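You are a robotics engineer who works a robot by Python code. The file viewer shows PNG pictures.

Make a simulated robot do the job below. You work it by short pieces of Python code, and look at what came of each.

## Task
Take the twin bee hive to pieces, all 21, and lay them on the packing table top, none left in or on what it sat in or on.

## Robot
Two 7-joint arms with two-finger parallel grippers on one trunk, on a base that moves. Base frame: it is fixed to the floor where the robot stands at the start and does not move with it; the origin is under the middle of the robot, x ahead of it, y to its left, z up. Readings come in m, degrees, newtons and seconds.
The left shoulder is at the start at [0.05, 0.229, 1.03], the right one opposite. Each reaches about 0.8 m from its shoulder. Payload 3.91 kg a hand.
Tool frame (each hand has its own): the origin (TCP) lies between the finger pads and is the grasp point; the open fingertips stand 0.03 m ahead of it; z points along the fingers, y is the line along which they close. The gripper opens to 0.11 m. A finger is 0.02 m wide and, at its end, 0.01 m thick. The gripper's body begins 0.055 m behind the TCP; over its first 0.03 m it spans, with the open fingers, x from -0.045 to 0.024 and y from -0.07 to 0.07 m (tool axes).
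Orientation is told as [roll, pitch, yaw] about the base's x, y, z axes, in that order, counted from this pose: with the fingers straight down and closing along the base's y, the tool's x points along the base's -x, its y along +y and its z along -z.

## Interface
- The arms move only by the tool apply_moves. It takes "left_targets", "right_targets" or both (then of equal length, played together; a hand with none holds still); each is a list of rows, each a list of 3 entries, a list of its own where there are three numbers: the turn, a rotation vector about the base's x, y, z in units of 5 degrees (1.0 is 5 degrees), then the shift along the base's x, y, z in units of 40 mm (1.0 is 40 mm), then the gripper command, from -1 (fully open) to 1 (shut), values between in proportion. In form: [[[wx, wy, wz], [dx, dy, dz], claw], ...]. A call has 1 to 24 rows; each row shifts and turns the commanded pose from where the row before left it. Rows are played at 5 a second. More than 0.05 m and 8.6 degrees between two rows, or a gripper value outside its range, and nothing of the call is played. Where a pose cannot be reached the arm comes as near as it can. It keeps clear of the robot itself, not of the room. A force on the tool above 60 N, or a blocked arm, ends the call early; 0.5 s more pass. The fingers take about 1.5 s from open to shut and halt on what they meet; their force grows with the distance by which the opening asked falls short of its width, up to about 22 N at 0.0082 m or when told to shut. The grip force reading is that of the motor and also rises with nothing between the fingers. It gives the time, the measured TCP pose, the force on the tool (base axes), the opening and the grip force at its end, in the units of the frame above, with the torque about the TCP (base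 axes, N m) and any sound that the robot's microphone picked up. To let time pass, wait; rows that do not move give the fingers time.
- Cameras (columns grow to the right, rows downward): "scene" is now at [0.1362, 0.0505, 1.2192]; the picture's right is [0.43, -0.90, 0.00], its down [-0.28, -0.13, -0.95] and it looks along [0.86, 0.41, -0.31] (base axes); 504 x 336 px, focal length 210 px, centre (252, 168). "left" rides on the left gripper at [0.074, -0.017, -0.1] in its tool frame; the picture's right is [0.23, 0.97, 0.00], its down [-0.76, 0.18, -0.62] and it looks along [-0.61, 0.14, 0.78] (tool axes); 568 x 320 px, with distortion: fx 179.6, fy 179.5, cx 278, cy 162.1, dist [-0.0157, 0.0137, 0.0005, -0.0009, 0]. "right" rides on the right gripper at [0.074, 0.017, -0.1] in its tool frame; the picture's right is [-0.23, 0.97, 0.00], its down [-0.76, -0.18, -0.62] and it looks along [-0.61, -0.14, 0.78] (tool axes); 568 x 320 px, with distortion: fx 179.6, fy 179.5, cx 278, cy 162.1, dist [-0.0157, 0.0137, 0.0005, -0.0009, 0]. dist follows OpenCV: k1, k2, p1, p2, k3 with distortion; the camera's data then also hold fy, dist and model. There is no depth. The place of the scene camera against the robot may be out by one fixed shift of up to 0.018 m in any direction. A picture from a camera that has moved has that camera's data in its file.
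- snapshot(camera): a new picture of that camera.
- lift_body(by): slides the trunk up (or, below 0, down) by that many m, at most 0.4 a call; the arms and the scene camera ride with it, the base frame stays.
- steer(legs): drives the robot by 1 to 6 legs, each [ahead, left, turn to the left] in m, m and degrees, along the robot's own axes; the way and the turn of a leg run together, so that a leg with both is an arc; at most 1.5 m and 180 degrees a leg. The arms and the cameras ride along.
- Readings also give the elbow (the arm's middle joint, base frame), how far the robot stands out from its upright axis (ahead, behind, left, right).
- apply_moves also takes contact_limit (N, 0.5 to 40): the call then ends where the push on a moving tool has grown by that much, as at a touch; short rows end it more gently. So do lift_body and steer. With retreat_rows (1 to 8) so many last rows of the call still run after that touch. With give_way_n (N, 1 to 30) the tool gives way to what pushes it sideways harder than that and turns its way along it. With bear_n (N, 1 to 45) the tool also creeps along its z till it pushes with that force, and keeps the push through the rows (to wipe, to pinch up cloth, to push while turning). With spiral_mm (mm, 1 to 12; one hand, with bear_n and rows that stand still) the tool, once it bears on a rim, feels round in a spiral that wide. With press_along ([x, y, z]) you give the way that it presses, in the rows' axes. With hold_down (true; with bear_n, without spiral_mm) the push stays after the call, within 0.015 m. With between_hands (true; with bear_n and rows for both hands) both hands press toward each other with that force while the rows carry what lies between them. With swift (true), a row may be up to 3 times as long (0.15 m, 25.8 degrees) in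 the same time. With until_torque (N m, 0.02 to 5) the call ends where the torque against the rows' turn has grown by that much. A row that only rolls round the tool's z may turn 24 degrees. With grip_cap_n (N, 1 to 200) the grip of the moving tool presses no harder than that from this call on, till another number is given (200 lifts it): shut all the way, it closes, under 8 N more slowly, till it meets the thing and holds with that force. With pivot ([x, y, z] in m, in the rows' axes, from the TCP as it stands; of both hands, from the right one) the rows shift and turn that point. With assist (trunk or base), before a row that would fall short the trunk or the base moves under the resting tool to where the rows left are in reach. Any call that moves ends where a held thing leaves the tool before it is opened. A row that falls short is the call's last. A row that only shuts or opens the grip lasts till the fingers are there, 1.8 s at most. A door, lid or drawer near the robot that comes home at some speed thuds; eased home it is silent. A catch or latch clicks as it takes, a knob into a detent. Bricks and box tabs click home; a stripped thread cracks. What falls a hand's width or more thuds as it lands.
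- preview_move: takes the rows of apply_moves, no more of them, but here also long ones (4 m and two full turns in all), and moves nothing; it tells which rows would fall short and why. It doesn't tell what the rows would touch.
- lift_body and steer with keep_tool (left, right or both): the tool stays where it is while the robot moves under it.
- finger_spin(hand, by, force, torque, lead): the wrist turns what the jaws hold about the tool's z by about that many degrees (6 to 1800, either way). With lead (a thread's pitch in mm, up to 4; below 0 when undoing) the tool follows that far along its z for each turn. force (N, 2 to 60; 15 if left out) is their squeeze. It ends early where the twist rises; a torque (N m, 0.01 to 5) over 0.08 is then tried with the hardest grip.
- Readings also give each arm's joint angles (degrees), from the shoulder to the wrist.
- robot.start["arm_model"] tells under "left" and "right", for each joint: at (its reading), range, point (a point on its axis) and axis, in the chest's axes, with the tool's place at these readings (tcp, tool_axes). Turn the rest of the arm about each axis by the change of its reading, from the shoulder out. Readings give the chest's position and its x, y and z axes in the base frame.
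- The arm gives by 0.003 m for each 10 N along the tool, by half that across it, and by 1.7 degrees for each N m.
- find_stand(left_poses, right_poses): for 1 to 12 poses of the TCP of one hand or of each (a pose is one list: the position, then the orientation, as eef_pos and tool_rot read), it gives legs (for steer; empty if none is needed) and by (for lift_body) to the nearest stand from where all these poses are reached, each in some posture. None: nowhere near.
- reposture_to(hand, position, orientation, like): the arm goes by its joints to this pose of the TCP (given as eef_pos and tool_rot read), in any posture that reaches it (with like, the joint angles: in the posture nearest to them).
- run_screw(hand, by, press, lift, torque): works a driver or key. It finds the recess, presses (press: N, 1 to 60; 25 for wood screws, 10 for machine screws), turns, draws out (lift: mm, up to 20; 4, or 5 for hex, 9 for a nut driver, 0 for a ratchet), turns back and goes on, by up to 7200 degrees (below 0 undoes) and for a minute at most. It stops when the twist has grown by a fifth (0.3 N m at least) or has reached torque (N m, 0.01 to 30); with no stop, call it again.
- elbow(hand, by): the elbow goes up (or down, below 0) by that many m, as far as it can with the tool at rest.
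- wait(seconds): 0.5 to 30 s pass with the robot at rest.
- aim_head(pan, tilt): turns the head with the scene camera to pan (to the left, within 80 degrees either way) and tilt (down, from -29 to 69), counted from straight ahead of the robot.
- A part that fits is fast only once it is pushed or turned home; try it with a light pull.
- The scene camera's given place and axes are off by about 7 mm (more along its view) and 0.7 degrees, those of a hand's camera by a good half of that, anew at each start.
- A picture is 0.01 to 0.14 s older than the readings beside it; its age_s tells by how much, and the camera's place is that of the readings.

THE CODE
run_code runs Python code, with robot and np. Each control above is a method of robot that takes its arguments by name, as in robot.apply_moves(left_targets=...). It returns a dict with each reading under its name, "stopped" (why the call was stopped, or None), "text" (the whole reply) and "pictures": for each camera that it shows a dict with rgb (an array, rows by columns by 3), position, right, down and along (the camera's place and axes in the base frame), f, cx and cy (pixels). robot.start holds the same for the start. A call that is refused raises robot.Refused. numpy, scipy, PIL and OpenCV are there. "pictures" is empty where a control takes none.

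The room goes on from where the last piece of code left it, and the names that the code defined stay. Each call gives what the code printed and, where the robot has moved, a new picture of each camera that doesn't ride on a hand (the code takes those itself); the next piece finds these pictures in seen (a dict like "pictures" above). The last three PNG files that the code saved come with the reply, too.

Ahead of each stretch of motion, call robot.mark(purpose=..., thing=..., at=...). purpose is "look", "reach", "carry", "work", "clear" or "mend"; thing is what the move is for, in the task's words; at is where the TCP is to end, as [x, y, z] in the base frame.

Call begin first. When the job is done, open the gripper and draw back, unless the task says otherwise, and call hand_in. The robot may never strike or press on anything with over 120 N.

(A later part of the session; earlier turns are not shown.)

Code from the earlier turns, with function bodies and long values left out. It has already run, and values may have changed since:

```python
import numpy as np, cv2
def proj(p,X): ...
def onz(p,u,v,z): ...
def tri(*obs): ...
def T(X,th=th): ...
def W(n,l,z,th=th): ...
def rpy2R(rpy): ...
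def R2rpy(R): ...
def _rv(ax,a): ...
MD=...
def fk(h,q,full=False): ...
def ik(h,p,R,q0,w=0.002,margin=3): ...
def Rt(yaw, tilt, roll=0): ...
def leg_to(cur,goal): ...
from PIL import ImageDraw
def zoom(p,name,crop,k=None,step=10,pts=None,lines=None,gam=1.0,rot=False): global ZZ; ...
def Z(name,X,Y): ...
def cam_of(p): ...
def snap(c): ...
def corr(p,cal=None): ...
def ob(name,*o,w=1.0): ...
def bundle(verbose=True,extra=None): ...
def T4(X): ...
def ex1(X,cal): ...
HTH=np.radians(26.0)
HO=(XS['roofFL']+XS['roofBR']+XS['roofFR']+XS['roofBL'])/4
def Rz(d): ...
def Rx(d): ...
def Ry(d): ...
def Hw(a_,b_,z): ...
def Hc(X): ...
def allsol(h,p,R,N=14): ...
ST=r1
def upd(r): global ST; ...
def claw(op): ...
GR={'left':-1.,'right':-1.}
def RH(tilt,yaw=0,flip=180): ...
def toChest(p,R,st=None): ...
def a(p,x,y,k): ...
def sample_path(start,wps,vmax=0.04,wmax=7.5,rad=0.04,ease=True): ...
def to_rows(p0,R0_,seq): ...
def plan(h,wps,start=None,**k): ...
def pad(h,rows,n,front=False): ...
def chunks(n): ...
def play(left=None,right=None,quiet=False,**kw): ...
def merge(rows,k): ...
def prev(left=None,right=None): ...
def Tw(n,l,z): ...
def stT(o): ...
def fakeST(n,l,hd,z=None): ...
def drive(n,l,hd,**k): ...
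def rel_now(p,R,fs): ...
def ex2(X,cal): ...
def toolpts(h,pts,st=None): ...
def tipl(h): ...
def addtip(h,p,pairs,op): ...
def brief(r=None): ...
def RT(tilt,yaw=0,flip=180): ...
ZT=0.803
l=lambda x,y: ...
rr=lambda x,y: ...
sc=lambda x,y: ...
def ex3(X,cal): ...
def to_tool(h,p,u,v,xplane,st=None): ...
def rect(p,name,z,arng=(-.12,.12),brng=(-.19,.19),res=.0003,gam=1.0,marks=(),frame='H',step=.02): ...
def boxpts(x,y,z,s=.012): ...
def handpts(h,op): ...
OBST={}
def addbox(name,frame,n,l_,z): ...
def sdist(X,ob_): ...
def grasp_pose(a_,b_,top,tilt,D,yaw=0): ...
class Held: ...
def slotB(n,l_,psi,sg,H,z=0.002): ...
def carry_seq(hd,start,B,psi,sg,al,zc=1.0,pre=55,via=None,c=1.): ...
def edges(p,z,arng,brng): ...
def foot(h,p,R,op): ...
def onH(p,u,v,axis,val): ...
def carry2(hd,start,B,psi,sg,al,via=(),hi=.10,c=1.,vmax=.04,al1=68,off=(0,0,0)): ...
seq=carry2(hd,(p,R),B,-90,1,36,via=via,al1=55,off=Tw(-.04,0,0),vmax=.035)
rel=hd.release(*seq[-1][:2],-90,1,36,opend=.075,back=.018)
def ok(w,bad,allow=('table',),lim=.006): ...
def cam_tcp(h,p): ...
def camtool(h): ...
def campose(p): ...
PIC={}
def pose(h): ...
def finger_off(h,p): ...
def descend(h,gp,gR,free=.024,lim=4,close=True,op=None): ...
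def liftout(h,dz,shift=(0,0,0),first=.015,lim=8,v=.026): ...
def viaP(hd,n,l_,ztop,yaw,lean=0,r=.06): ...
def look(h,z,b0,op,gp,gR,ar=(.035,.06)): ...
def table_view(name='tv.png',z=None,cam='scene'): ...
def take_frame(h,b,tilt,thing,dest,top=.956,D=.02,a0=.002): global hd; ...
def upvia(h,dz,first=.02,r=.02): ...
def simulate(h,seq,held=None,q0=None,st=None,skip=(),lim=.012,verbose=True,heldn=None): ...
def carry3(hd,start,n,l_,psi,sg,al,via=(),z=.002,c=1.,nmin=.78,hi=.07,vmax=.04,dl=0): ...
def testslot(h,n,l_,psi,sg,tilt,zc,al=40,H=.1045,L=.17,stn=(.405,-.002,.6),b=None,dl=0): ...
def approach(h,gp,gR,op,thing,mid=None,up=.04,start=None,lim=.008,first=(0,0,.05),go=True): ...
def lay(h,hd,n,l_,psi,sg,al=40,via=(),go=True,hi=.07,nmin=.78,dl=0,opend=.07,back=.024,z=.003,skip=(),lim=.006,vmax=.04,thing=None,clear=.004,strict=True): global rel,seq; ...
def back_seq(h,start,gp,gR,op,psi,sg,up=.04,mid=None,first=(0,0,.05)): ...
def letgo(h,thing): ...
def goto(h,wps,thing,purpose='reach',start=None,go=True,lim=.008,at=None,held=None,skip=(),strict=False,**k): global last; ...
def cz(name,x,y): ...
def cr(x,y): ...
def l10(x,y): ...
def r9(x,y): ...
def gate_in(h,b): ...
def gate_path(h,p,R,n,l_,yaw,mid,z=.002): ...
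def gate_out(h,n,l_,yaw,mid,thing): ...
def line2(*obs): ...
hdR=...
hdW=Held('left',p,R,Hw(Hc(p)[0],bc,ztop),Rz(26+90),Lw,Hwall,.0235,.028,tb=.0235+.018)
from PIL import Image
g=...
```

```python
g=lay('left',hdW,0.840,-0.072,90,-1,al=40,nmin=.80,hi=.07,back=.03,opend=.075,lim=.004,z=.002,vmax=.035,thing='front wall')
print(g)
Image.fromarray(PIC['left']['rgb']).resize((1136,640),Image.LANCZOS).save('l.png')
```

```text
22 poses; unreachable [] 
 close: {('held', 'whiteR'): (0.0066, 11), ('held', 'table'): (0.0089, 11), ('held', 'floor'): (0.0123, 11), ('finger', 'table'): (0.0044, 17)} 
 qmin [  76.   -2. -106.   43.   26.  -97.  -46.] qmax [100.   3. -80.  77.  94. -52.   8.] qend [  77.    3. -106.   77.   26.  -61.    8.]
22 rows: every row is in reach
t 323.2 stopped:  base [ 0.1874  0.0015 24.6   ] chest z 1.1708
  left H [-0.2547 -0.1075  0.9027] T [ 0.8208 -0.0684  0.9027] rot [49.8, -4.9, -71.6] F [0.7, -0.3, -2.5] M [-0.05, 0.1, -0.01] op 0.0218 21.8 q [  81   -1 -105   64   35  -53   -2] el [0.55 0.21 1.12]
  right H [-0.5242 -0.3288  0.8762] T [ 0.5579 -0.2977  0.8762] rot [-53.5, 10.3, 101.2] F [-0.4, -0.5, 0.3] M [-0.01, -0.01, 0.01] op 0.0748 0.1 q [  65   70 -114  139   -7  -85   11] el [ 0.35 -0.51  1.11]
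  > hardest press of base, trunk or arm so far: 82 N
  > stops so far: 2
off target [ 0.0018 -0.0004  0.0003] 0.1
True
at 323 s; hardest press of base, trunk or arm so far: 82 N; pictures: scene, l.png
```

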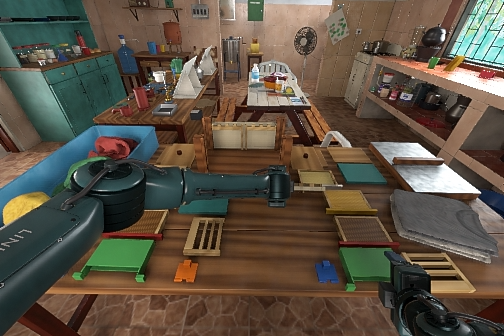

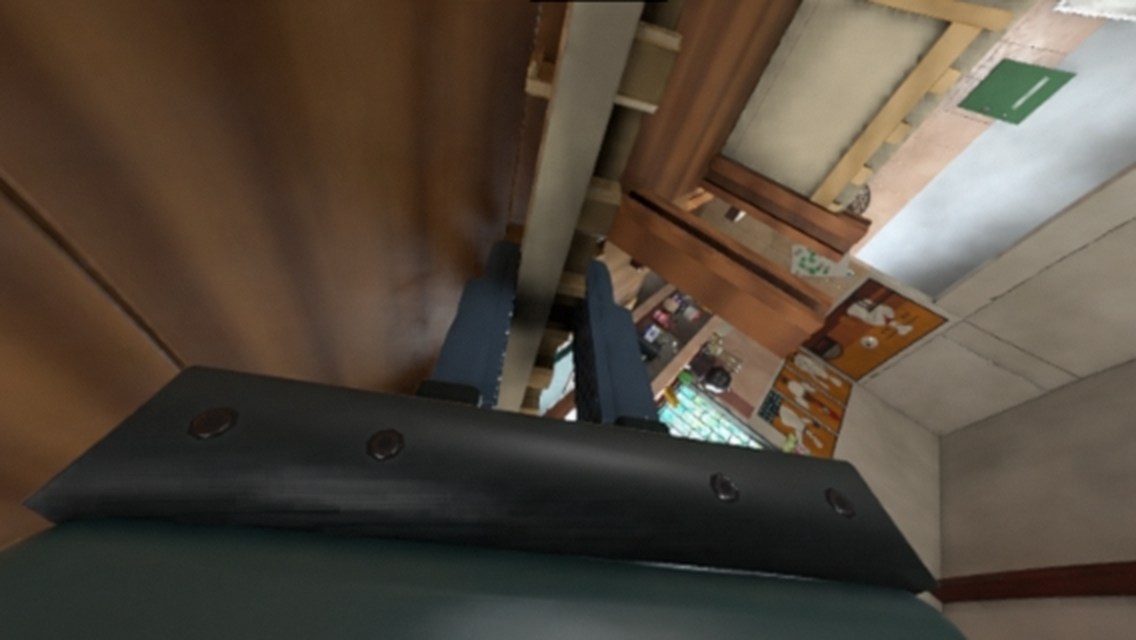

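```python
p,R=pose('left')
robot.mark(purpose='carry',thing='front wall',at=list(p-[0,0,.006]))
r=play(left=[[[0,0,0],[0,0,-.003/.04],1.0]]*4,contact_limit=2.0)
p2,R2=pose('left');print('went down',(p-p2).round(4))
```

```text
STOPPED stopped in row 4 (left hand): the force on the tool changed by as much as was asked; the commanded pose now lies on the row's line, as far along as the tool got
t 324.5 stopped: stopped in row 4 (left hand): the force on the tool changed  base [ 0.1874  0.0015 24.6   ] chest z 1.1733
  left H [-0.2545 -0.1067  0.8974] T [ 0.8209 -0.0676  0.8974] rot [49.9, -5.0, -71.7] F [0.0, -0.6, -1.6] M [0.0, 0.0, -0.01] op 0.0218 22.3 q [  80   -1 -106   63   35  -52   -1] el [0.54 0.21 1.12]
  right H [-0.5244 -0.3288  0.876 ] T [ 0.5577 -0.2977  0.876 ] rot [-53.4, 10.2, 101.2] F [0.9, -0.2, 0.9] M [0.04, -0.02, 0.01] op 0.0748 0.0 q [  65   70 -114  138   -8  -85   12] el [ 0.35 -0.51  1.11]
  > hardest press of base, trunk or arm so far: 82 N
  > stops so far: 2
went down [ 0.0002 -0.0006  0.005 ]
at 324 s; hardest press of base, trunk or arm so far: 82 N; pictures: scene
```

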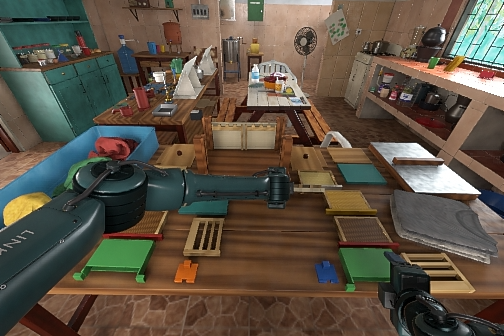

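```python
p,R=pose('left')
rel=hdW.release(p,R,90,-1,40,opend=.075,back=.03,clear=.004)
qs,w,bad=simulate('left',rel,lim=.015)
for s in rel: print(T4(s[0]).round(3),round(s[2],2))
o=prev(left=to_rows(p,R,rel))
if ok(w,bad,lim=.004) and 'every row is in reach' in o['text']:
    letgo('left','front wall');brief()
pose('left')
Image.fromarray(PIC['left']['rgb']).resize((1136,640),Image.LANCZOS).save('l.png')
```

```text
10 poses; unreachable [] 
 close: {('finger', 'table'): (0.0045, 5)} 
 qmin [  77.   -2. -108.   62.   27.  -60.   -1.] qmax [  80.    2. -106.   76.   35.  -51.    9.] qend [  78.    2. -108.   76.   28.  -60.    9.]
[ 0.82  -0.068  0.897] 0.06
[ 0.816 -0.068  0.889] -0.02
[ 0.814 -0.068  0.881] -0.11
[ 0.812 -0.068  0.874] -0.19
[ 0.811 -0.068  0.869] -0.28
[ 0.811 -0.068  0.864] -0.36
[ 0.8   -0.068  0.864] -0.36
[ 0.788 -0.068  0.864] -0.36
[ 0.776 -0.068  0.866] -0.36
[ 0.766 -0.068  0.876] -0.36
10 rows: every row is in reach
release: None [-0.1, 0.7, -0.3] ['hardest press of base, trunk or arm so far: 82 N', 'stops so far: 2']
t 327.9 stopped:  base [ 0.1874  0.0015 24.6   ] chest z 1.1734
  left H [-0.3093 -0.1065  0.8768] T [ 0.7661 -0.0691  0.8768] rot [49.9, -4.9, -71.7] F [-0.1, 0.7, -0.3] M [0.0, 0.02, 0.03] op 0.0748 0.1 q [  77    2 -107   76   27  -60    8] el [0.54 0.23 1.1 ]
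  right H [-0.5245 -0.3289  0.8763] T [ 0.5577 -0.2978  0.8763] rot [-53.5, 10.1, 101.2] F [0.1, -0.8, 0.6] M [0.0, 0.0, -0.02] op 0.0748 0.1 q [  65   70 -114  138   -8  -85   12] el [ 0.35 -0.51  1.11]
  > hardest press of base, trunk or arm so far: 82 N
  > stops so far: 2
at 328 s; hardest press of base, trunk or arm so far: 82 N; pictures: scene, l.png
```

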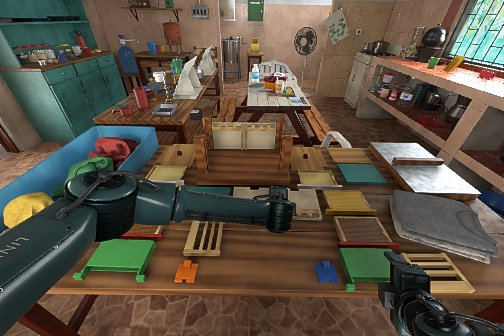

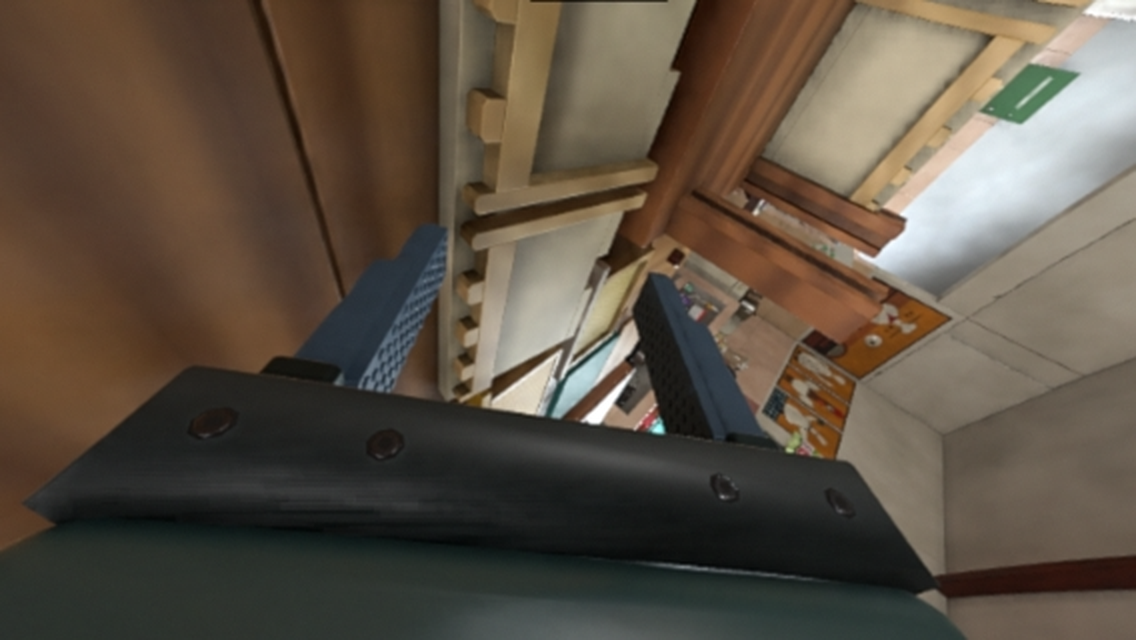

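```python
addbox('wallF','T',(.776,.905),(-.218,.074),(ZT,ZT+.033))
for h in('left','right'):
    m=robot.start['arm_model'][h]
    print(h,[j['range'] for j in (m['joints'] if 'joints' in m else m.values()) if isinstance(j,dict) and 'range' in j])
print(ST['text'] if 'text' in ST else ST.keys())
sc=snap('scene')
Image.fromarray(sc['rgb'][105:195,185:315]).resize((1300,900),Image.LANCZOS).save('sc.png')
```

```text
left []
right []
time: 327.9
left_eef_pos: [0.7267, 0.2523, 0.8768]
left_tool_rot: [49.9, -4.9, -71.7]
left_wrist_force: [-0.1, 0.7, -0.3]
left_torque: [0.0, 0.02, 0.03]
left_opening: 0.0748
left_finger_force: 0.1
left_joint angles: [77.4, 2.0, -106.7, 76.4, 27.0, -60.5, 7.7]
left_elbow: [0.3974, 0.428, 1.1002]
right_eef_pos: [0.6308, -0.0419, 0.8763]
right_tool_rot: [-53.5, 10.1, 101.2]
right_wrist_force: [0.1, -0.8, 0.6]
right_torque: [0.0, 0.0, -0.02]
right_opening: 0.0748
right_finger_force: 0.1
right_joint angles: [64.7, 70.3, -114.2, 138.5, -7.5, -85.0, 11.5]
right_elbow: [0.5293, -0.3198, 1.1138]
left joints allow a turn about the tool's z of: [210.0, -220.0]
trunk travel left (down, up): [-0.391, 0.112]
robot x, y, heading: [0.1702, 0.0785, 24.6]
stands out: [0.629, 0.295, 0.295, 0.578]
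chest position: [0.1713, 0.0811, 1.1734]
chest axes: [[0.9078, 0.4193, 0.0], [-0.4193, 0.9078, 0.0], [0.0, -0.0001, 1.0]]
head pan, tilt: [0.1, 36.0]
hardest press of base, trunk or arm so far: 82 N
stops so far: 2
at 328 s; hardest press of base, trunk or arm so far: 82 N; pictures: sc.png
```

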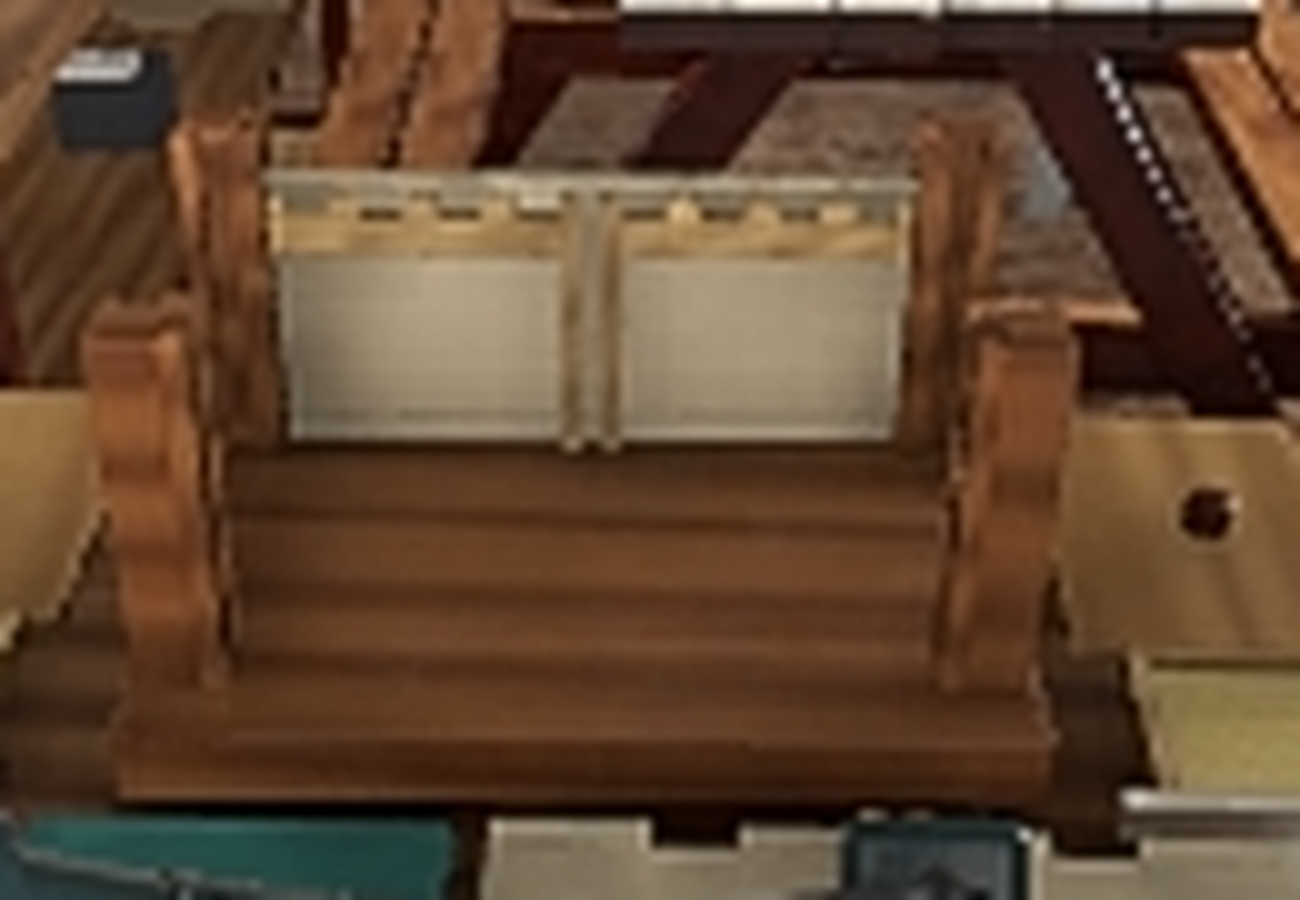

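```python
print(MD['left']['rng'].tolist())
Rg=RH(90); print(Rg.round(3))
def rectV(p,name,a0,brng,zrng,res=.0002,gam=.8,marks=()):
    pc=corr(p);B_=np.arange(brng[1],brng[0],-res);Z_=np.arange(zrng[1],zrng[0],-res);BB,ZZ_=np.meshgrid(B_,Z_)
    X=np.stack([HO[0]+a0*np.cos(HTH)-BB*np.sin(HTH),HO[1]+a0*np.sin(HTH)+BB*np.cos(HTH),ZZ_],-1)
    uv=proj(pc,X.reshape(-1,3)).reshape(*BB.shape,2).astype(np.float32)
    im=cv2.remap(p['rgb'],uv[...,0],uv[...,1],cv2.INTER_CUBIC)
    I=Image.fromarray((255*(im/255.)**gam).astype(np.uint8));d=ImageDraw.Draw(I)
    f=lambda b_,z_:((brng[1]-b_)/res,(zrng[1]-z_)/res)
    for b_ in np.arange(np.ceil(brng[0]/.01)*.01,brng[1],.01):
        x=f(b_,0)[0];d.line([x,0,x,10],fill='cyan');d.text((x+2,10),f'{b_*1000:.0f}',fill='cyan')
    for z_ in np.arange(np.ceil(zrng[0]/.01)*.01,zrng[1],.01):
        y=f(0,z_)[1];d.line([0,y,10,y],fill='cyan');d.text((12,y-4),f'{z_*1000:.0f}',fill='cyan')
    for poly in marks:d.line([f(*q) for q in poly],fill='lime')
    I.save(name);return im,B_,Z_
rectV(sc,'v1.png',.075,(-.16,.16),(.82,.99),res=.0003)
rect(PIC['left'],'v2.png',ZT+.027,(.76,.92),(-.17,.03),res=.0002,frame='T',step=.01,gam=.8)
gp=Hw(.0555,.0007,.900)
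for nb in (.19,.25,.30,.33,.36):
  for lb in (0.,-.08):
    st=fakeST(nb,lb,0)
    out=[]
    for P_,R_ in((gp,Rg),(gp+[0,0,.17],Rg),(Tw(.697,-.072,.846),RT(0))):
        best=None
        for q0 in ([77,2,-107,76,27,-60,8],[60,20,-60,40,0,-20,90],[60,20,-60,40,0,-20,-90],[60,20,-90,60,90,-60,120],[60,20,-90,60,90,-60,-120]):
            q,e,ea=ik('left',*toChest(P_,R_,st),np.array(q0,float))
            if best is None or e+ea/100<best[1]+best[2]/100-1e-4:best=(q,e,ea)
        out.append((best[0].round().astype(int).tolist(),round(best[1],3),round(best[2],1)))
    print(nb,lb,out)
```

```text
[[-66.0, 170.0], [-23.0, 147.0], [-147.0, 147.0], [2.0, 144.0], [-164.0, 164.0], [-115.0, 115.0], [-172.0, 172.0]]
[[ 0.     0.438  0.899]
 [-0.    -0.899  0.438]
 [ 1.    -0.    -0.   ]]
0.19 0.0 [([71, -9, -94, 8, -41, -17, -47], np.float64(0.149), np.float64(9.9)), ([82, -10, -91, 8, -20, -15, -70], np.float64(0.113), np.float64(5.9)), ([81, -7, -104, 53, 90, -74, -119], np.float64(0.0), np.float64(0.0))]
0.19 -0.08 [([71, -4, -105, 8, -40, -16, -36], np.float64(0.137), np.float64(8.4)), ([83, -4, -96, 8, -23, -12, -61], np.float64(0.099), np.float64(3.9)), ([85, 7, -109, 69, 93, -70, -118], np.float64(0.0), np.float64(0.0))]
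0.25 0.0 [([69, -10, -98, 8, -40, -21, -45], np.float64(0.096), np.float64(8.2)), ([82, -11, -104, 8, -11, -19, -66], np.float64(0.057), np.float64(4.0)), ([84, -2, -108, 72, 90, -71, -105], np.float64(0.0), np.float64(0.0))]
0.25 -0.08 [([70, -5, -110, 8, -39, -20, -33], np.float64(0.083), np.float64(6.6)), ([82, -5, -101, 8, -22, -15, -58], np.float64(0.042), np.float64(2.2)), ([87, 11, -111, 86, 88, -68, -105], np.float64(0.0), np.float64(0.0))]
0.3 0.0 [([67, -12, -106, 8, -35, -26, -42], np.float64(0.054), np.float64(5.8)), ([81, -13, -102, 8, -14, -24, -66], np.float64(0.012), np.float64(1.1)), ([84, 0, -109, 84, 86, -71, -94], np.float64(0.0), np.float64(0.0))]
0.3 -0.08 [([67, -5, -109, 8, -42, -25, -31], np.float64(0.04), np.float64(4.1)), ([88, -2, -133, 23, 2, -27, -49], np.float64(0.0), np.float64(0.0)), ([82, 15, -106, 97, 80, -73, -95], np.float64(0.0), np.float64(0.0))]
0.33 0.0 [([66, -13, -103, 8, -39, -30, -42], np.float64(0.031), np.float64(3.8)), ([90, -6, -130, 33, 9, -39, -57], np.float64(0.0), np.float64(0.0)), ([82, 1, -107, 90, 82, -73, -88], np.float64(0.0), np.float64(0.0))]
0.33 -0.08 [([66, -6, -114, 8, -38, -29, -29], np.float64(0.016), np.float64(1.9)), ([93, 8, -127, 46, -2, -40, -52], np.float64(0.0), np.float64(0.0)), ([84, 15, -109, 103, 79, -72, -89], np.float64(0.0), np.float64(0.0))]
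0.36 0.0 [([65, -14, -115, 8, -29, -35, -40], np.float64(0.009), np.float64(1.3)), ([94, 1, -125, 50, 5, -49, -58], np.float64(0.0), np.float64(0.0)), ([81, 1, -106, 96, 79, -75, -83], np.float64(0.0), np.float64(0.0))]
0.36 -0.08 [([73, -2, -143, 26, -10, -43, -29], np.float64(0.0), np.float64(0.0)), ([98, 11, -131, 60, 0, -48, -50], np.float64(0.0), np.float64(0.0)), ([84, 15, -110, 109, 77, -72, -83], np.float64(0.0), np.float64(0.0))]
at 328 s; hardest press of base, trunk or arm so far: 82 N; pictures: v1.png, v2.png
```

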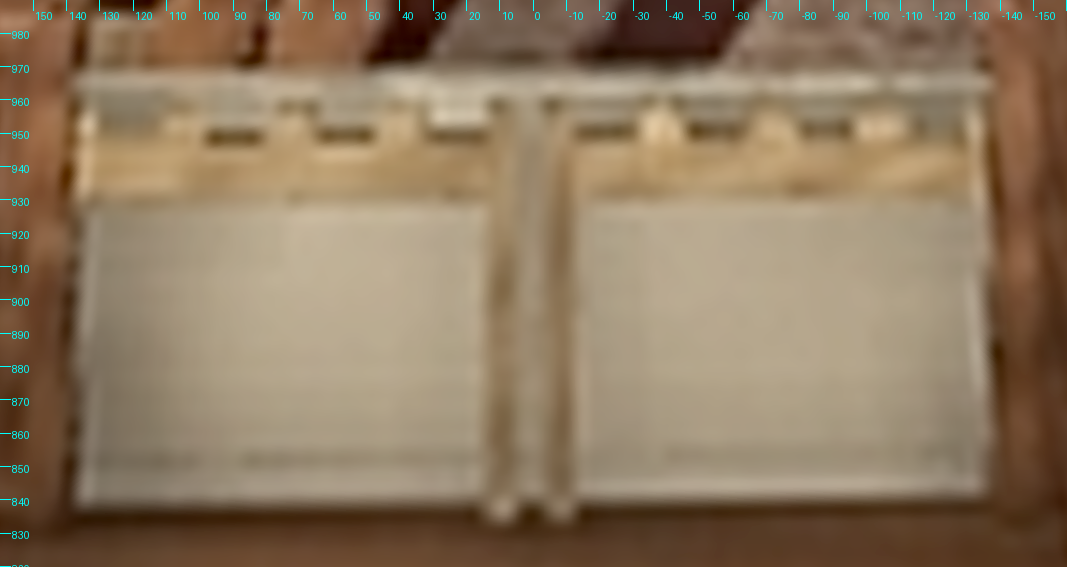

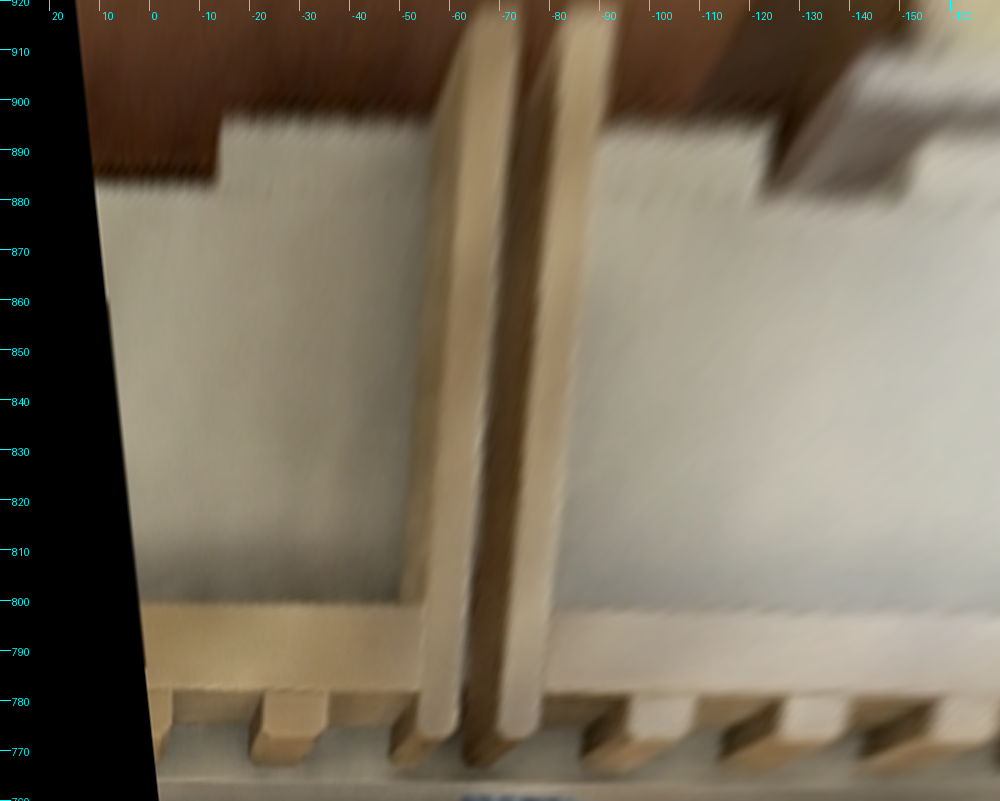

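```python
stand=(.335,-.05,-15)
stN=fakeST(*stand,z=1.17)
c0=np.array(ST['chest position']);C0=np.array(ST['chest axes']).T;c1=np.array(stN['chest position']);C1=np.array(stN['chest axes']).T
def pre(P_,R_):  # pose now that becomes (P_,R_) after the drive
    M=C0@C1.T;q_=c0+M@(P_-c1);q_[2]=P_[2];return q_,M@R_
def post(P_,R_):
    M=C1@C0.T;q_=c1+M@(P_-c0);q_[2]=P_[2];return q_,M@R_
gR=RH(86);gp=Hw(.055,.001,.909)
pL,RL=pose('left');pR,RR=pose('right')
print('left now',T4(pL),'tool axes in T',(Rz(-24.3)@RL).round(2))
pm,Rm=pre(Tw(.87,.03,.95),RH(72))
print('pre-drive left',T4(pm),R2rpy(Rm))
sqL=sample_path((pL,RL,GR['left']),[dict(p=pL+Tw(-.005,0,.05),r=.03),dict(p=pm,R=Rm,c=claw(.05))])
qs,w,bad=simulate('left',sqL,lim=.02)
pa=gp-gR[:,2]*.04
sq2=sample_path((*post(pm,Rm),claw(.05)),[dict(p=gp-gR[:,2]*.12,R=gR),dict(p=gp,R=gR)])
OB0=OBST.pop('wallB')
qs2,w,bad=simulate('left',sq2,q0=qs[-1],st=stN,lim=.03)
sq3=sample_path((gp,gR,1.),[dict(p=gp+[0,0,.175])])
qs3,w,bad=simulate('left',sq3,q0=qs2[-1],st=stN,lim=.03)
OBST['wallB']=OB0
print('right now',T4(pR),(Rz(-24.3)@RR).round(2))
```

```text
left now [ 0.7639 -0.07    0.8765] tool axes in T [[ 0.1   0.65  0.76]
 [ 0.99 -0.   -0.13]
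 [-0.08  0.76 -0.64]]
pre-drive left [0.6837 0.2234 0.95  ] [  -0.00694507   72.00189787 -138.5150569 ]
14 poses; unreachable [] 
 close: {('finger', 'wallF'): (0.0188, 0)} 
 qmin [  80.    3. -145.   79.   11.  -91.  -39.] qmax [ 106.   28. -105.  123.   33.  -62.    7.] qend [ 105.   28. -145.  123.   11.  -91.  -39.]
8 poses; unreachable [] 
 close: {} 
 qmin [  84.   18. -145.   52.   -3.  -90.  -40.] qmax [ 104.   29. -143.  120.    9.  -53.  -34.] qend [  84.   18. -143.   52.   -2.  -53.  -34.]
6 poses; unreachable [] 
 close: {} 
 qmin [  87.   19. -143.   56.   -2.  -54.  -53.] qmax [ 108.   28. -139.   73.    9.  -51.  -35.] qend [ 108.   28. -139.   73.    9.  -51.  -53.]
right now [ 0.5576 -0.2985  0.8756] [[-0.22 -0.61  0.76]
 [-0.96 -0.   -0.28]
 [ 0.18 -0.79 -0.59]]
at 328 s; hardest press of base, trunk or arm so far: 82 N; pictures: none, as the robot has not moved
```

```python
stand=(.328,-.05,-15)
stN=fakeST(*stand,z=1.17);c1=np.array(stN['chest position']);C1=np.array(stN['chest axes']).T
pm,Rm=pre(Tw(.87,.03,.955),RH(72))
sqL=sample_path((pL,RL,GR['left']),[dict(p=pL+Tw(-.005,0,.05),r=.03),dict(p=pm,R=Rm,c=claw(.05))])
sqR=sample_path((pR,RR,GR['right']),[dict(p=pR+Tw(-.012,0,.04),r=.02,v=.025),dict(p=pR+Tw(-.02,0,.13),v=.025)])
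qs,w,bad=simulate('left',sqL,lim=.02);qsr,wr,badr=simulate('right',sqR,lim=.02)
rl=to_rows(pL,RL,sqL);rr=to_rows(pR,RR,sqR)
o=prev(left=rl,right=rr)
if 'every row is in reach' in o['text'] and ok(w,bad) and ok(wr,badr):
    robot.mark(purpose='reach',thing='back wall',at=list(gp))
    r=play(left=rl,right=rr)
```

```text
14 poses; unreachable [] 
 close: {('finger', 'wallF'): (0.0188, 0)} 
 qmin [  80.    3. -145.   79.   12.  -90.  -40.] qmax [ 107.   29. -105.  123.   34.  -62.    7.] qend [ 106.   29. -145.  123.   12.  -90.  -40.]
7 poses; unreachable [(1, np.float64(0.01), np.float64(0.7)), (2, np.float64(0.027), np.float64(1.9)), (3, np.float64(0.041), np.float64(3.3)), (4, np.float64(0.051), np.float64(5.6))] 
 close: {} 
 qmin [  66.   59. -145.  140.   -7.  -97.  -11.] qmax [113.  71. -79. 142.  31. -86.  23.] qend [ 67.  71. -79. 142.  31. -97. -11.]
14 rows: right hand would fall short: row 2, 3, 4, 5, 6, 7 (row 2: joint 4 at its end (1 is at the shoulder); short by 0.005 m and 0.0 degrees; the last pose is in reach with the trunk moved by -0.25 m; with assist the robot looks for a place from which the rows are in reach)
at 328 s; hardest press of base, trunk or arm so far: 82 N; pictures: scene
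```

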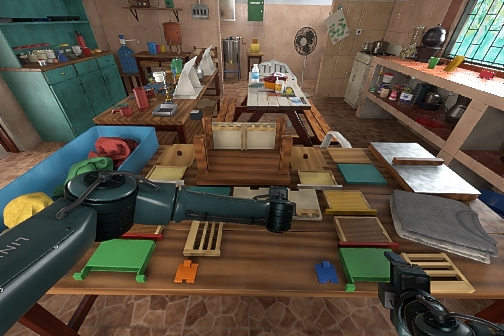

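```python
Rn=lambda a_:Rz(24.3)@Ry(a_)@Rz(-24.3)@RR
sqR=sample_path((pR,RR,GR['right']),[dict(p=pR+Tw(0,-.005,.04),R=Rn(10),r=.02,v=.02),dict(p=pR+Tw(.04,-.04,.12),R=Rn(25),v=.02)])
print(R2rpy(sqR[-1][1]).round(),(Rz(-24.3)@sqR[-1][1])[:,2].round(2))
qsr,wr,badr=simulate('right',sqR,lim=.02)
rr=to_rows(pR,RR,sqR)
o=prev(left=rl,right=rr)
if 'every row is in reach' in o['text'] and ok(w,bad) and ok(wr,badr):
    robot.mark(purpose='reach',thing='back wall',at=list(gp))
    r=play(left=rl,right=rr)
```

```text
[-28.  15. 107.] [ 0.44 -0.28 -0.85]
8 poses; unreachable [(1, np.float64(0.001), np.float64(0.1)), (2, np.float64(0.004), np.float64(0.4))] 
 close: {} 
 qmin [  67.   72. -113.  133.   -2.  -87.  -28.] qmax [ 94.  78. -98. 142.  56. -83.   8.] qend [ 94.  77. -98. 133.  56. -87. -28.]
14 rows: every row is in reach
at 328 s; hardest press of base, trunk or arm so far: 82 N; pictures: scene
```

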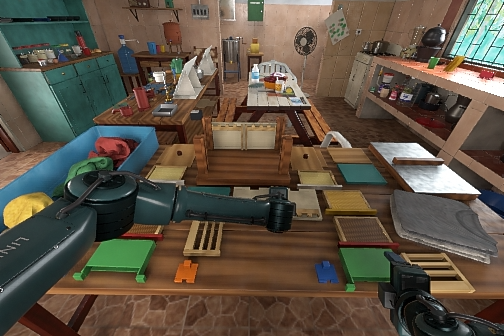

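```python
sqR=sample_path((pR,RR,GR['right']),[dict(p=pR+Tw(.003,-.008,.04),R=Rn(13),r=.02,v=.02),dict(p=pR+Tw(.045,-.04,.12),R=Rn(25),v=.02)])
qsr,wr,badr=simulate('right',sqR,lim=.02)
rr=to_rows(pR,RR,sqR)
o=prev(left=rl,right=rr)
if 'every row is in reach' in o['text'] and ok(w,bad) and ok(wr,[]):
    robot.mark(purpose='reach',thing='back wall',at=list(gp))
    r=play(left=rl,right=rr)
    table_view()
    pose('left');Image.fromarray(PIC['left']['rgb']).resize((1136,640),Image.LANCZOS).save('l.png')
```

```text
8 poses; unreachable [] 
 close: {} 
 qmin [  67.   72. -113.  132.   -1.  -87.  -28.] qmax [ 91.  77. -95. 142.  56. -83.   8.] qend [ 91.  77. -95. 132.  56. -87. -28.]
14 rows: every row is in reach
t 331.4 stopped:  base [ 0.1874  0.0015 24.6   ] chest z 1.1711
  left H [-0.3745  0.1913  0.9554] T [0.6921 0.2267 0.9554] rot [0.5, 71.9, -138.0] F [0.1, -0.5, 0.3] M [-0.01, 0.02, -0.01] op 0.05 0.0 q [  93   41 -128  123    3  -91  -57] el [0.48 0.43 1.17]
  right H [-0.4801 -0.3702  0.9972] T [ 0.6033 -0.3377  0.9972] rot [-28.4, 14.7, 106.7] F [0.0, 0.1, 0.1] M [0.0, -0.04, 0.01] op 0.0748 0.2 q [ 91  77 -94 132  56 -87 -29] el [ 0.34 -0.53  1.17]
  > hardest press of base, trunk or arm so far: 82 N
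  > stops so far: 2
at 331 s; hardest press of base, trunk or arm so far: 82 N; pictures: scene, tv.png, l.png
```

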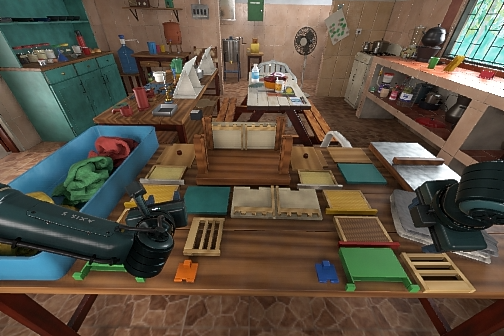

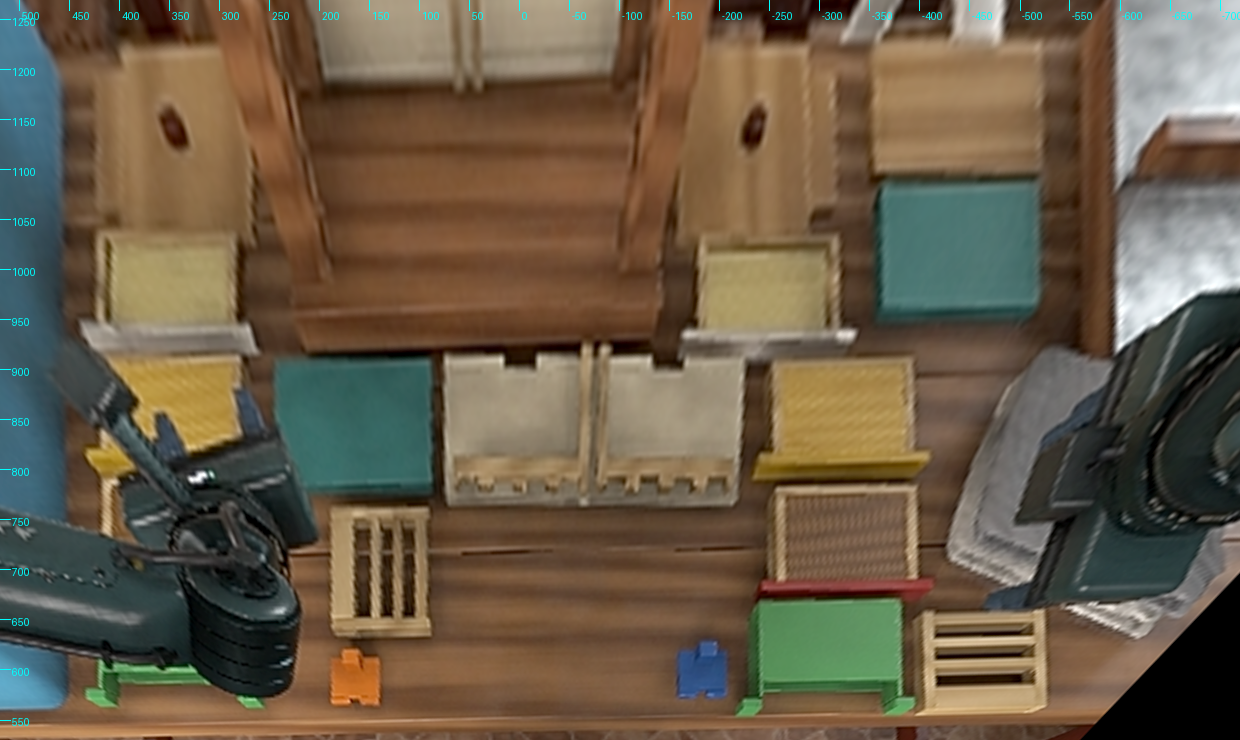

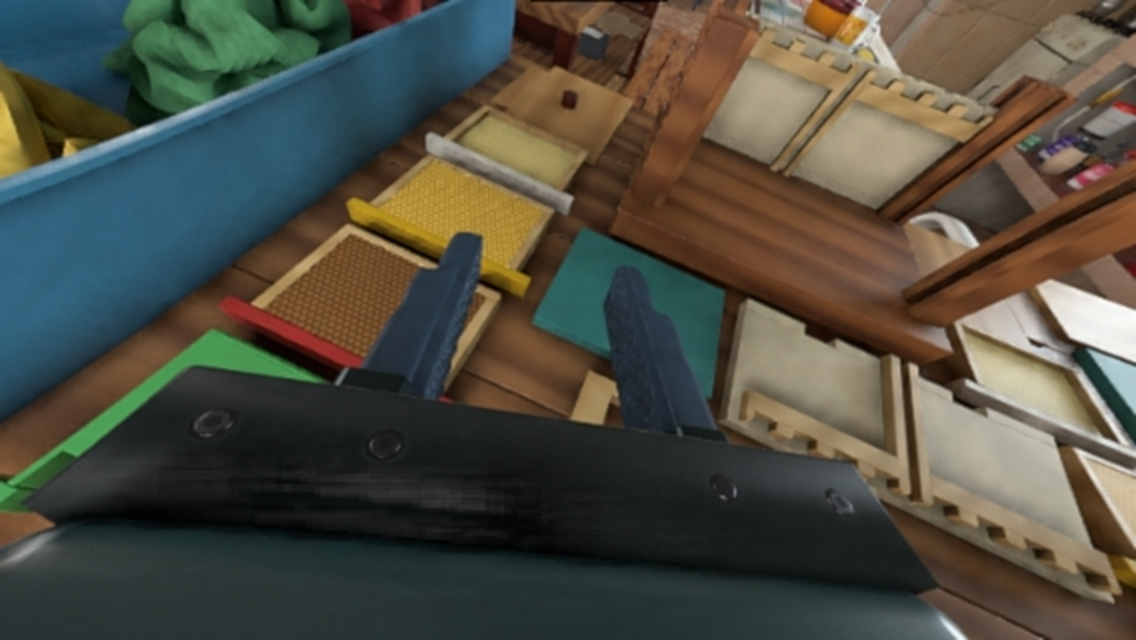

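```python
addbox('wallF','T',(.764,.903),(-.221,.074),(ZT,ZT+.033))
robot.mark(purpose='reach',thing='back wall',at=list(gp))
r=drive(*stand)
pose('left');Image.fromarray(PIC['left']['rgb']).resize((1136,640),Image.LANCZOS).save('l.png')
rectV(PIC['left'],'v1.png',.075,(-.16,.16),(.82,.99),res=.0003)
```

```text
leg [  0.146  -0.033 -15.3  ]
t 333.1 stopped:  base [ 0.3303 -0.0461  9.3   ] chest z 1.1716
  left H [-0.1992 -0.0039  0.9536] T [0.8732 0.0367 0.9536] rot [0.5, 71.8, -153.2] F [-0.4, 0.1, -0.3] M [0.04, 0.01, 0.0] op 0.05 0.2 q [  93   41 -128  123    3  -91  -56] el [0.72 0.28 1.17]
  right H [-0.4487 -0.5178  0.9953] T [ 0.639  -0.4843  0.9953] rot [-28.3, 14.7, 91.4] F [-0.6, -0.6, 0.0] M [-0.01, 0.02, -0.01] op 0.0748 0.1 q [ 91  77 -94 132  56 -87 -29] el [ 0.33 -0.59  1.17]
  > hardest press of base, trunk or arm so far: 82 N
  > stops so far: 2
at 333 s; hardest press of base, trunk or arm so far: 82 N; pictures: scene, l.png, v1.png
```

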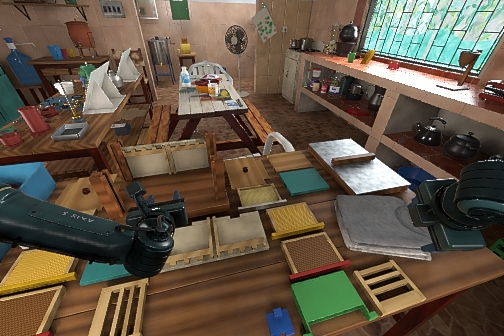

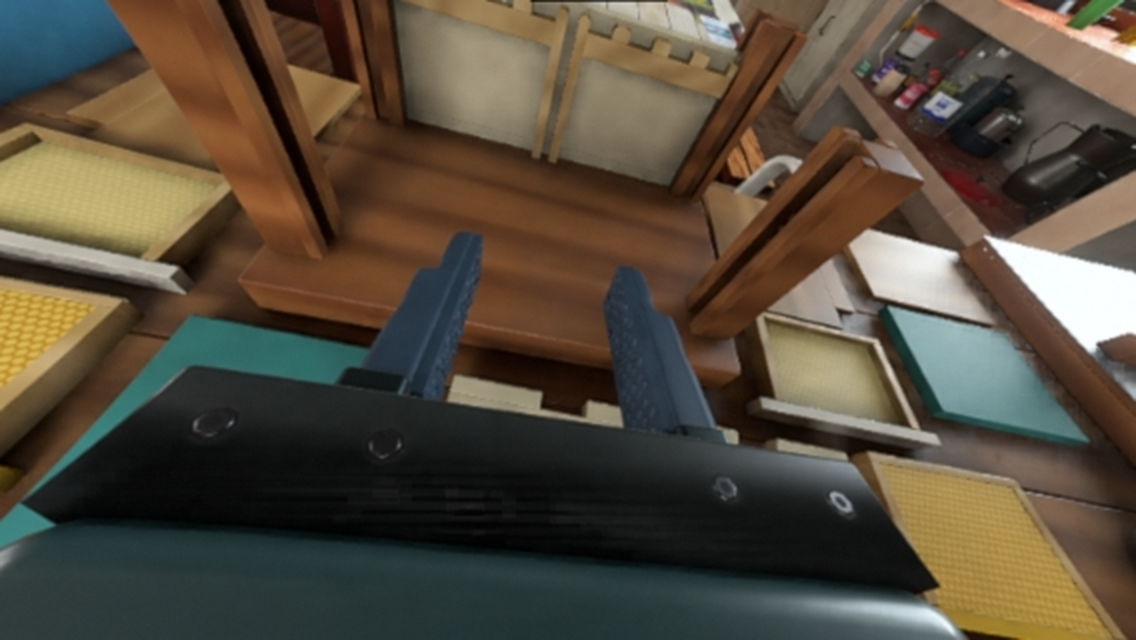

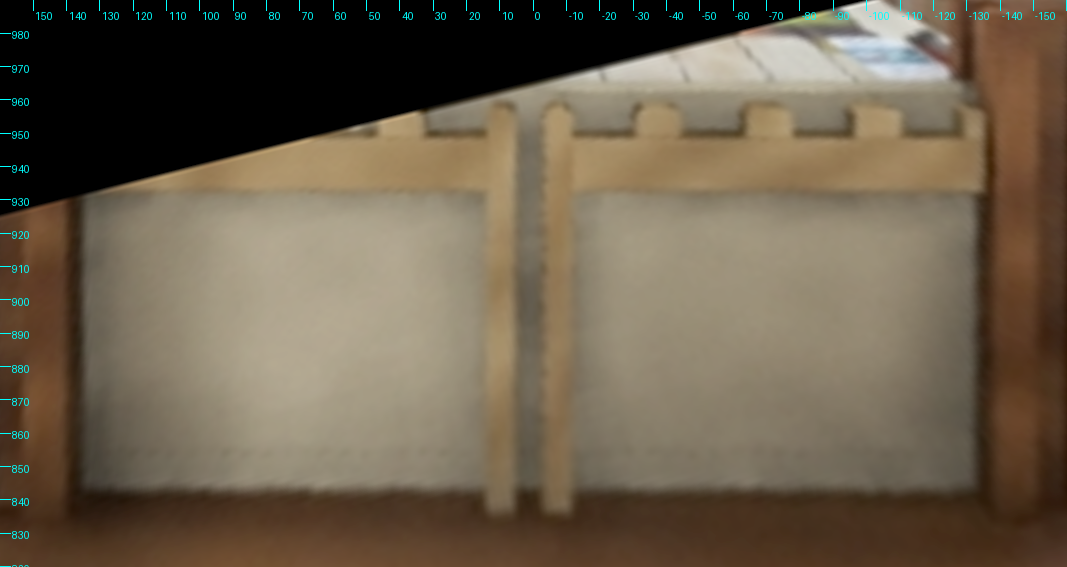

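```python
P1=PIC['left']
gR=RH(86);gp=Hw(.055,.001,.908)
pa=gp-gR[:,2]*.03
g=goto('left',[dict(p=gp-gR[:,2]*.12+[0,0,.005],R=RH(84)),dict(p=pa,R=gR,v=.03)],'back wall',at=gp,lim=.006)
p,R=pose('left');print(Hc(p),R2rpy(R))
Image.fromarray(PIC['left']['rgb']).resize((1136,640),Image.LANCZOS).save('l.png')
rectV(PIC['left'],'v1.png',.075,(-.07,.07),(.82,.96),res=.00015)
```

```text
8 poses; unreachable [] 
 close: {} 
 qmin [  81.   25. -130.   61.  -10.  -89.  -56.] qmax [  93.   40. -128.  119.    1.  -58.  -43.] qend [  81.   25. -128.   61.  -10.  -58.  -43.]
8 rows: every row is in reach
t 335.7 stopped:  base [ 0.3321 -0.0472  9.8   ] chest z 1.1699
  left H [0.0258 0.0015 0.9096] T [1.0979 0.0488 0.9096] rot [-0.2, 85.8, -154.0] F [-0.5, -0.3, -0.6] M [0.01, -0.03, -0.02] op 0.05 0.0 q [  78   27 -120   61  -14  -57  -48] el [0.74 0.21 1.1 ]
  right H [-0.4484 -0.5178  0.9954] T [ 0.6393 -0.4843  0.9954] rot [-28.4, 14.7, 91.4] F [0.9, 0.0, 0.2] M [0.02, -0.01, 0.02] op 0.0748 0.0 q [ 91  77 -94 132  56 -88 -29] el [ 0.33 -0.59  1.17]
  > hardest press of base, trunk or arm so far: 82 N
  > stops so far: 2
[0.0252 0.0023 0.9109] [  -0.05126377   85.82275541 -153.84156453]
at 336 s; hardest press of base, trunk or arm so far: 82 N; pictures: scene, l.png, v1.png
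```

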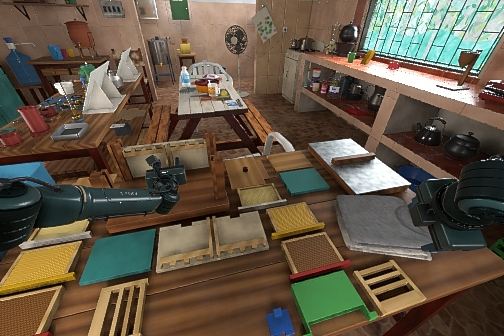

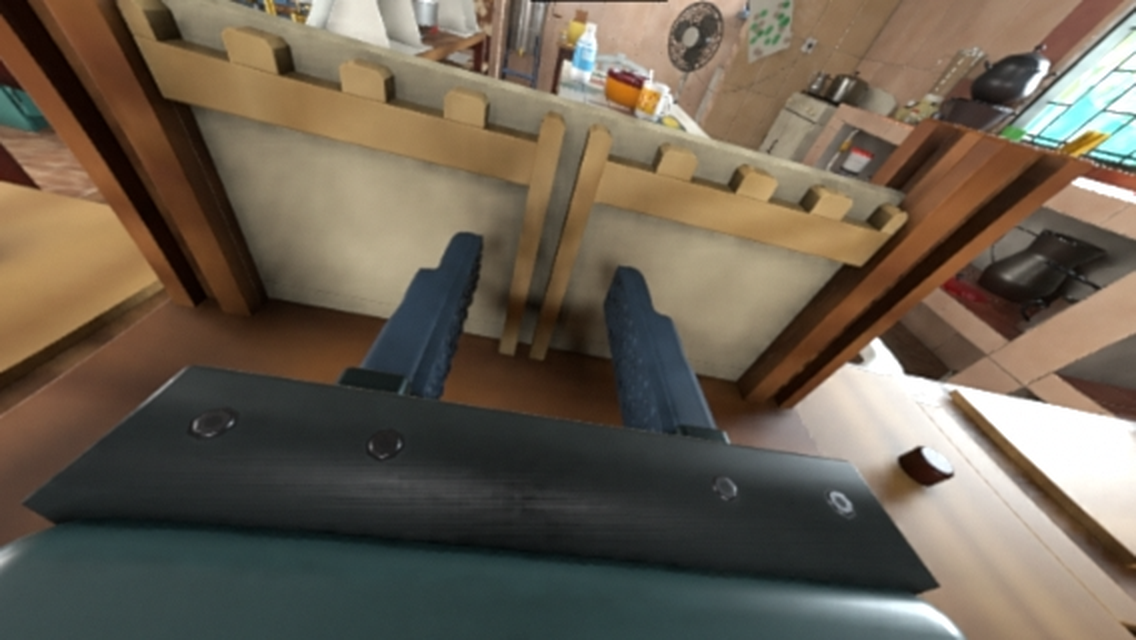

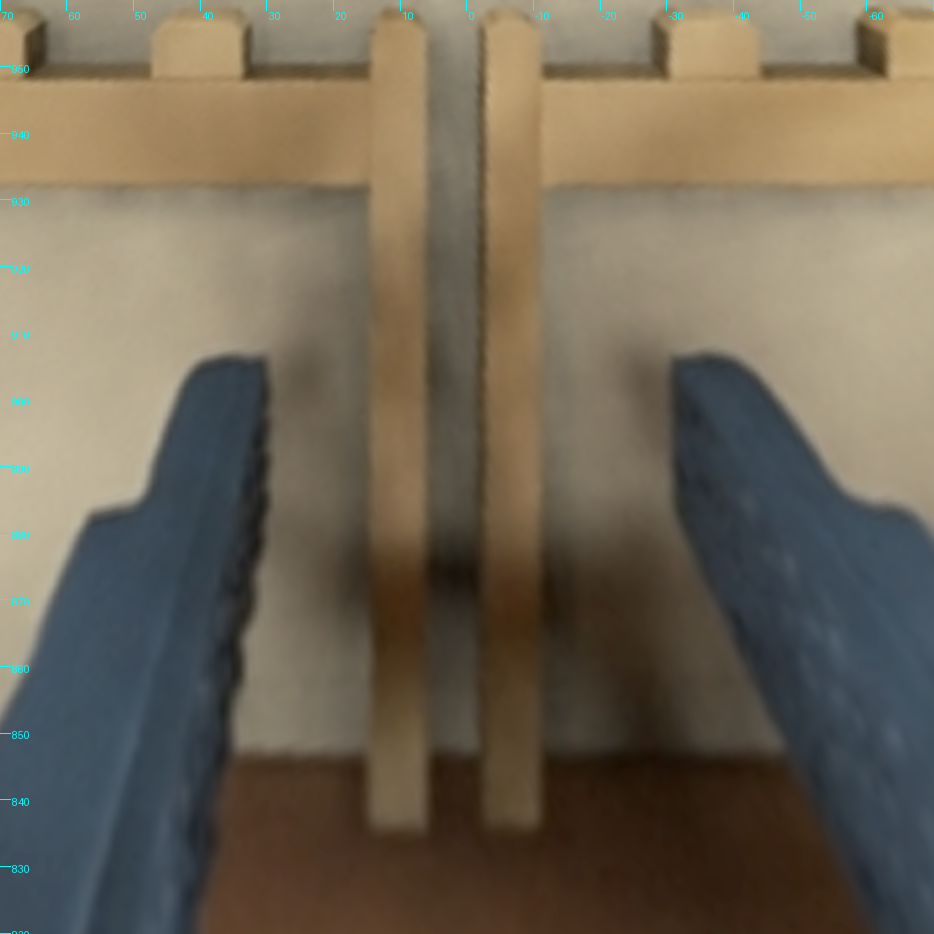

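```python
P2=PIC['left']
rectV(P2,'v2.png',.075,(-.16,.16),(.82,.99),res=.0003)
print('finger',finger_off('left',P2))
p,R=pose('left')
gp=Hw(.0555,.0016,.906);ax=Rz(26)[:,0]
m=gp-ax*.005
robot.mark(purpose='reach',thing='back wall',at=list(gp))
r=play(left=to_rows(p,R,sample_path((p,R,GR['left']),[dict(p=m,R=gR,v=.009,c=claw(.042))],ease=False)),quiet=True)
if not r['stopped']:
    r=play(left=to_rows(m,gR,[(m+ax*.0015*k,gR,claw(.042)) for k in range(1,6)]),contact_limit=2.0)
p,R=pose('left');print(Hc(p),R2rpy(R))
Image.fromarray(PIC['left']['rgb']).resize((1136,640),Image.LANCZOS).save('l.png')
rectV(PIC['left'],'v1.png',.075,(-.07,.07),(.82,.96),res=.00015)
```

```text
finger (0.0006, 0.0687)
STOPPED stopped in row 5 (left hand): the force on the tool changed by as much as was asked; the commanded pose now lies on the row's line, as far along as the tool got
t 338.5 stopped: stopped in row 5 (left hand): the force on the tool changed  base [ 0.3321 -0.0472  9.8   ] chest z 1.1699
  left H [0.058  0.0014 0.9047] T [1.1301 0.0497 0.9047] rot [1.1, 86.2, -152.9] F [-0.2, -0.1, 0.3] M [-0.01, 0.0, 0.01] op 0.0416 0.0 q [  75   22 -119   48  -16  -49  -46] el [0.74 0.19 1.08]
  right H [-0.4484 -0.5179  0.9954] T [ 0.6393 -0.4844  0.9954] rot [-28.4, 14.7, 91.4] F [-0.5, 0.4, 0.0] M [-0.01, -0.01, -0.02] op 0.0748 0.1 q [ 91  77 -94 132  56 -88 -29] el [ 0.33 -0.59  1.17]
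  > hardest press of base, trunk or arm so far: 82 N
  > stops so far: 2
[0.0551 0.0014 0.9064] [   0.86790973   86.30826048 -153.27152589]
at 339 s; hardest press of base, trunk or arm so far: 82 N; pictures: scene, v2.png, l.png, v1.png
```

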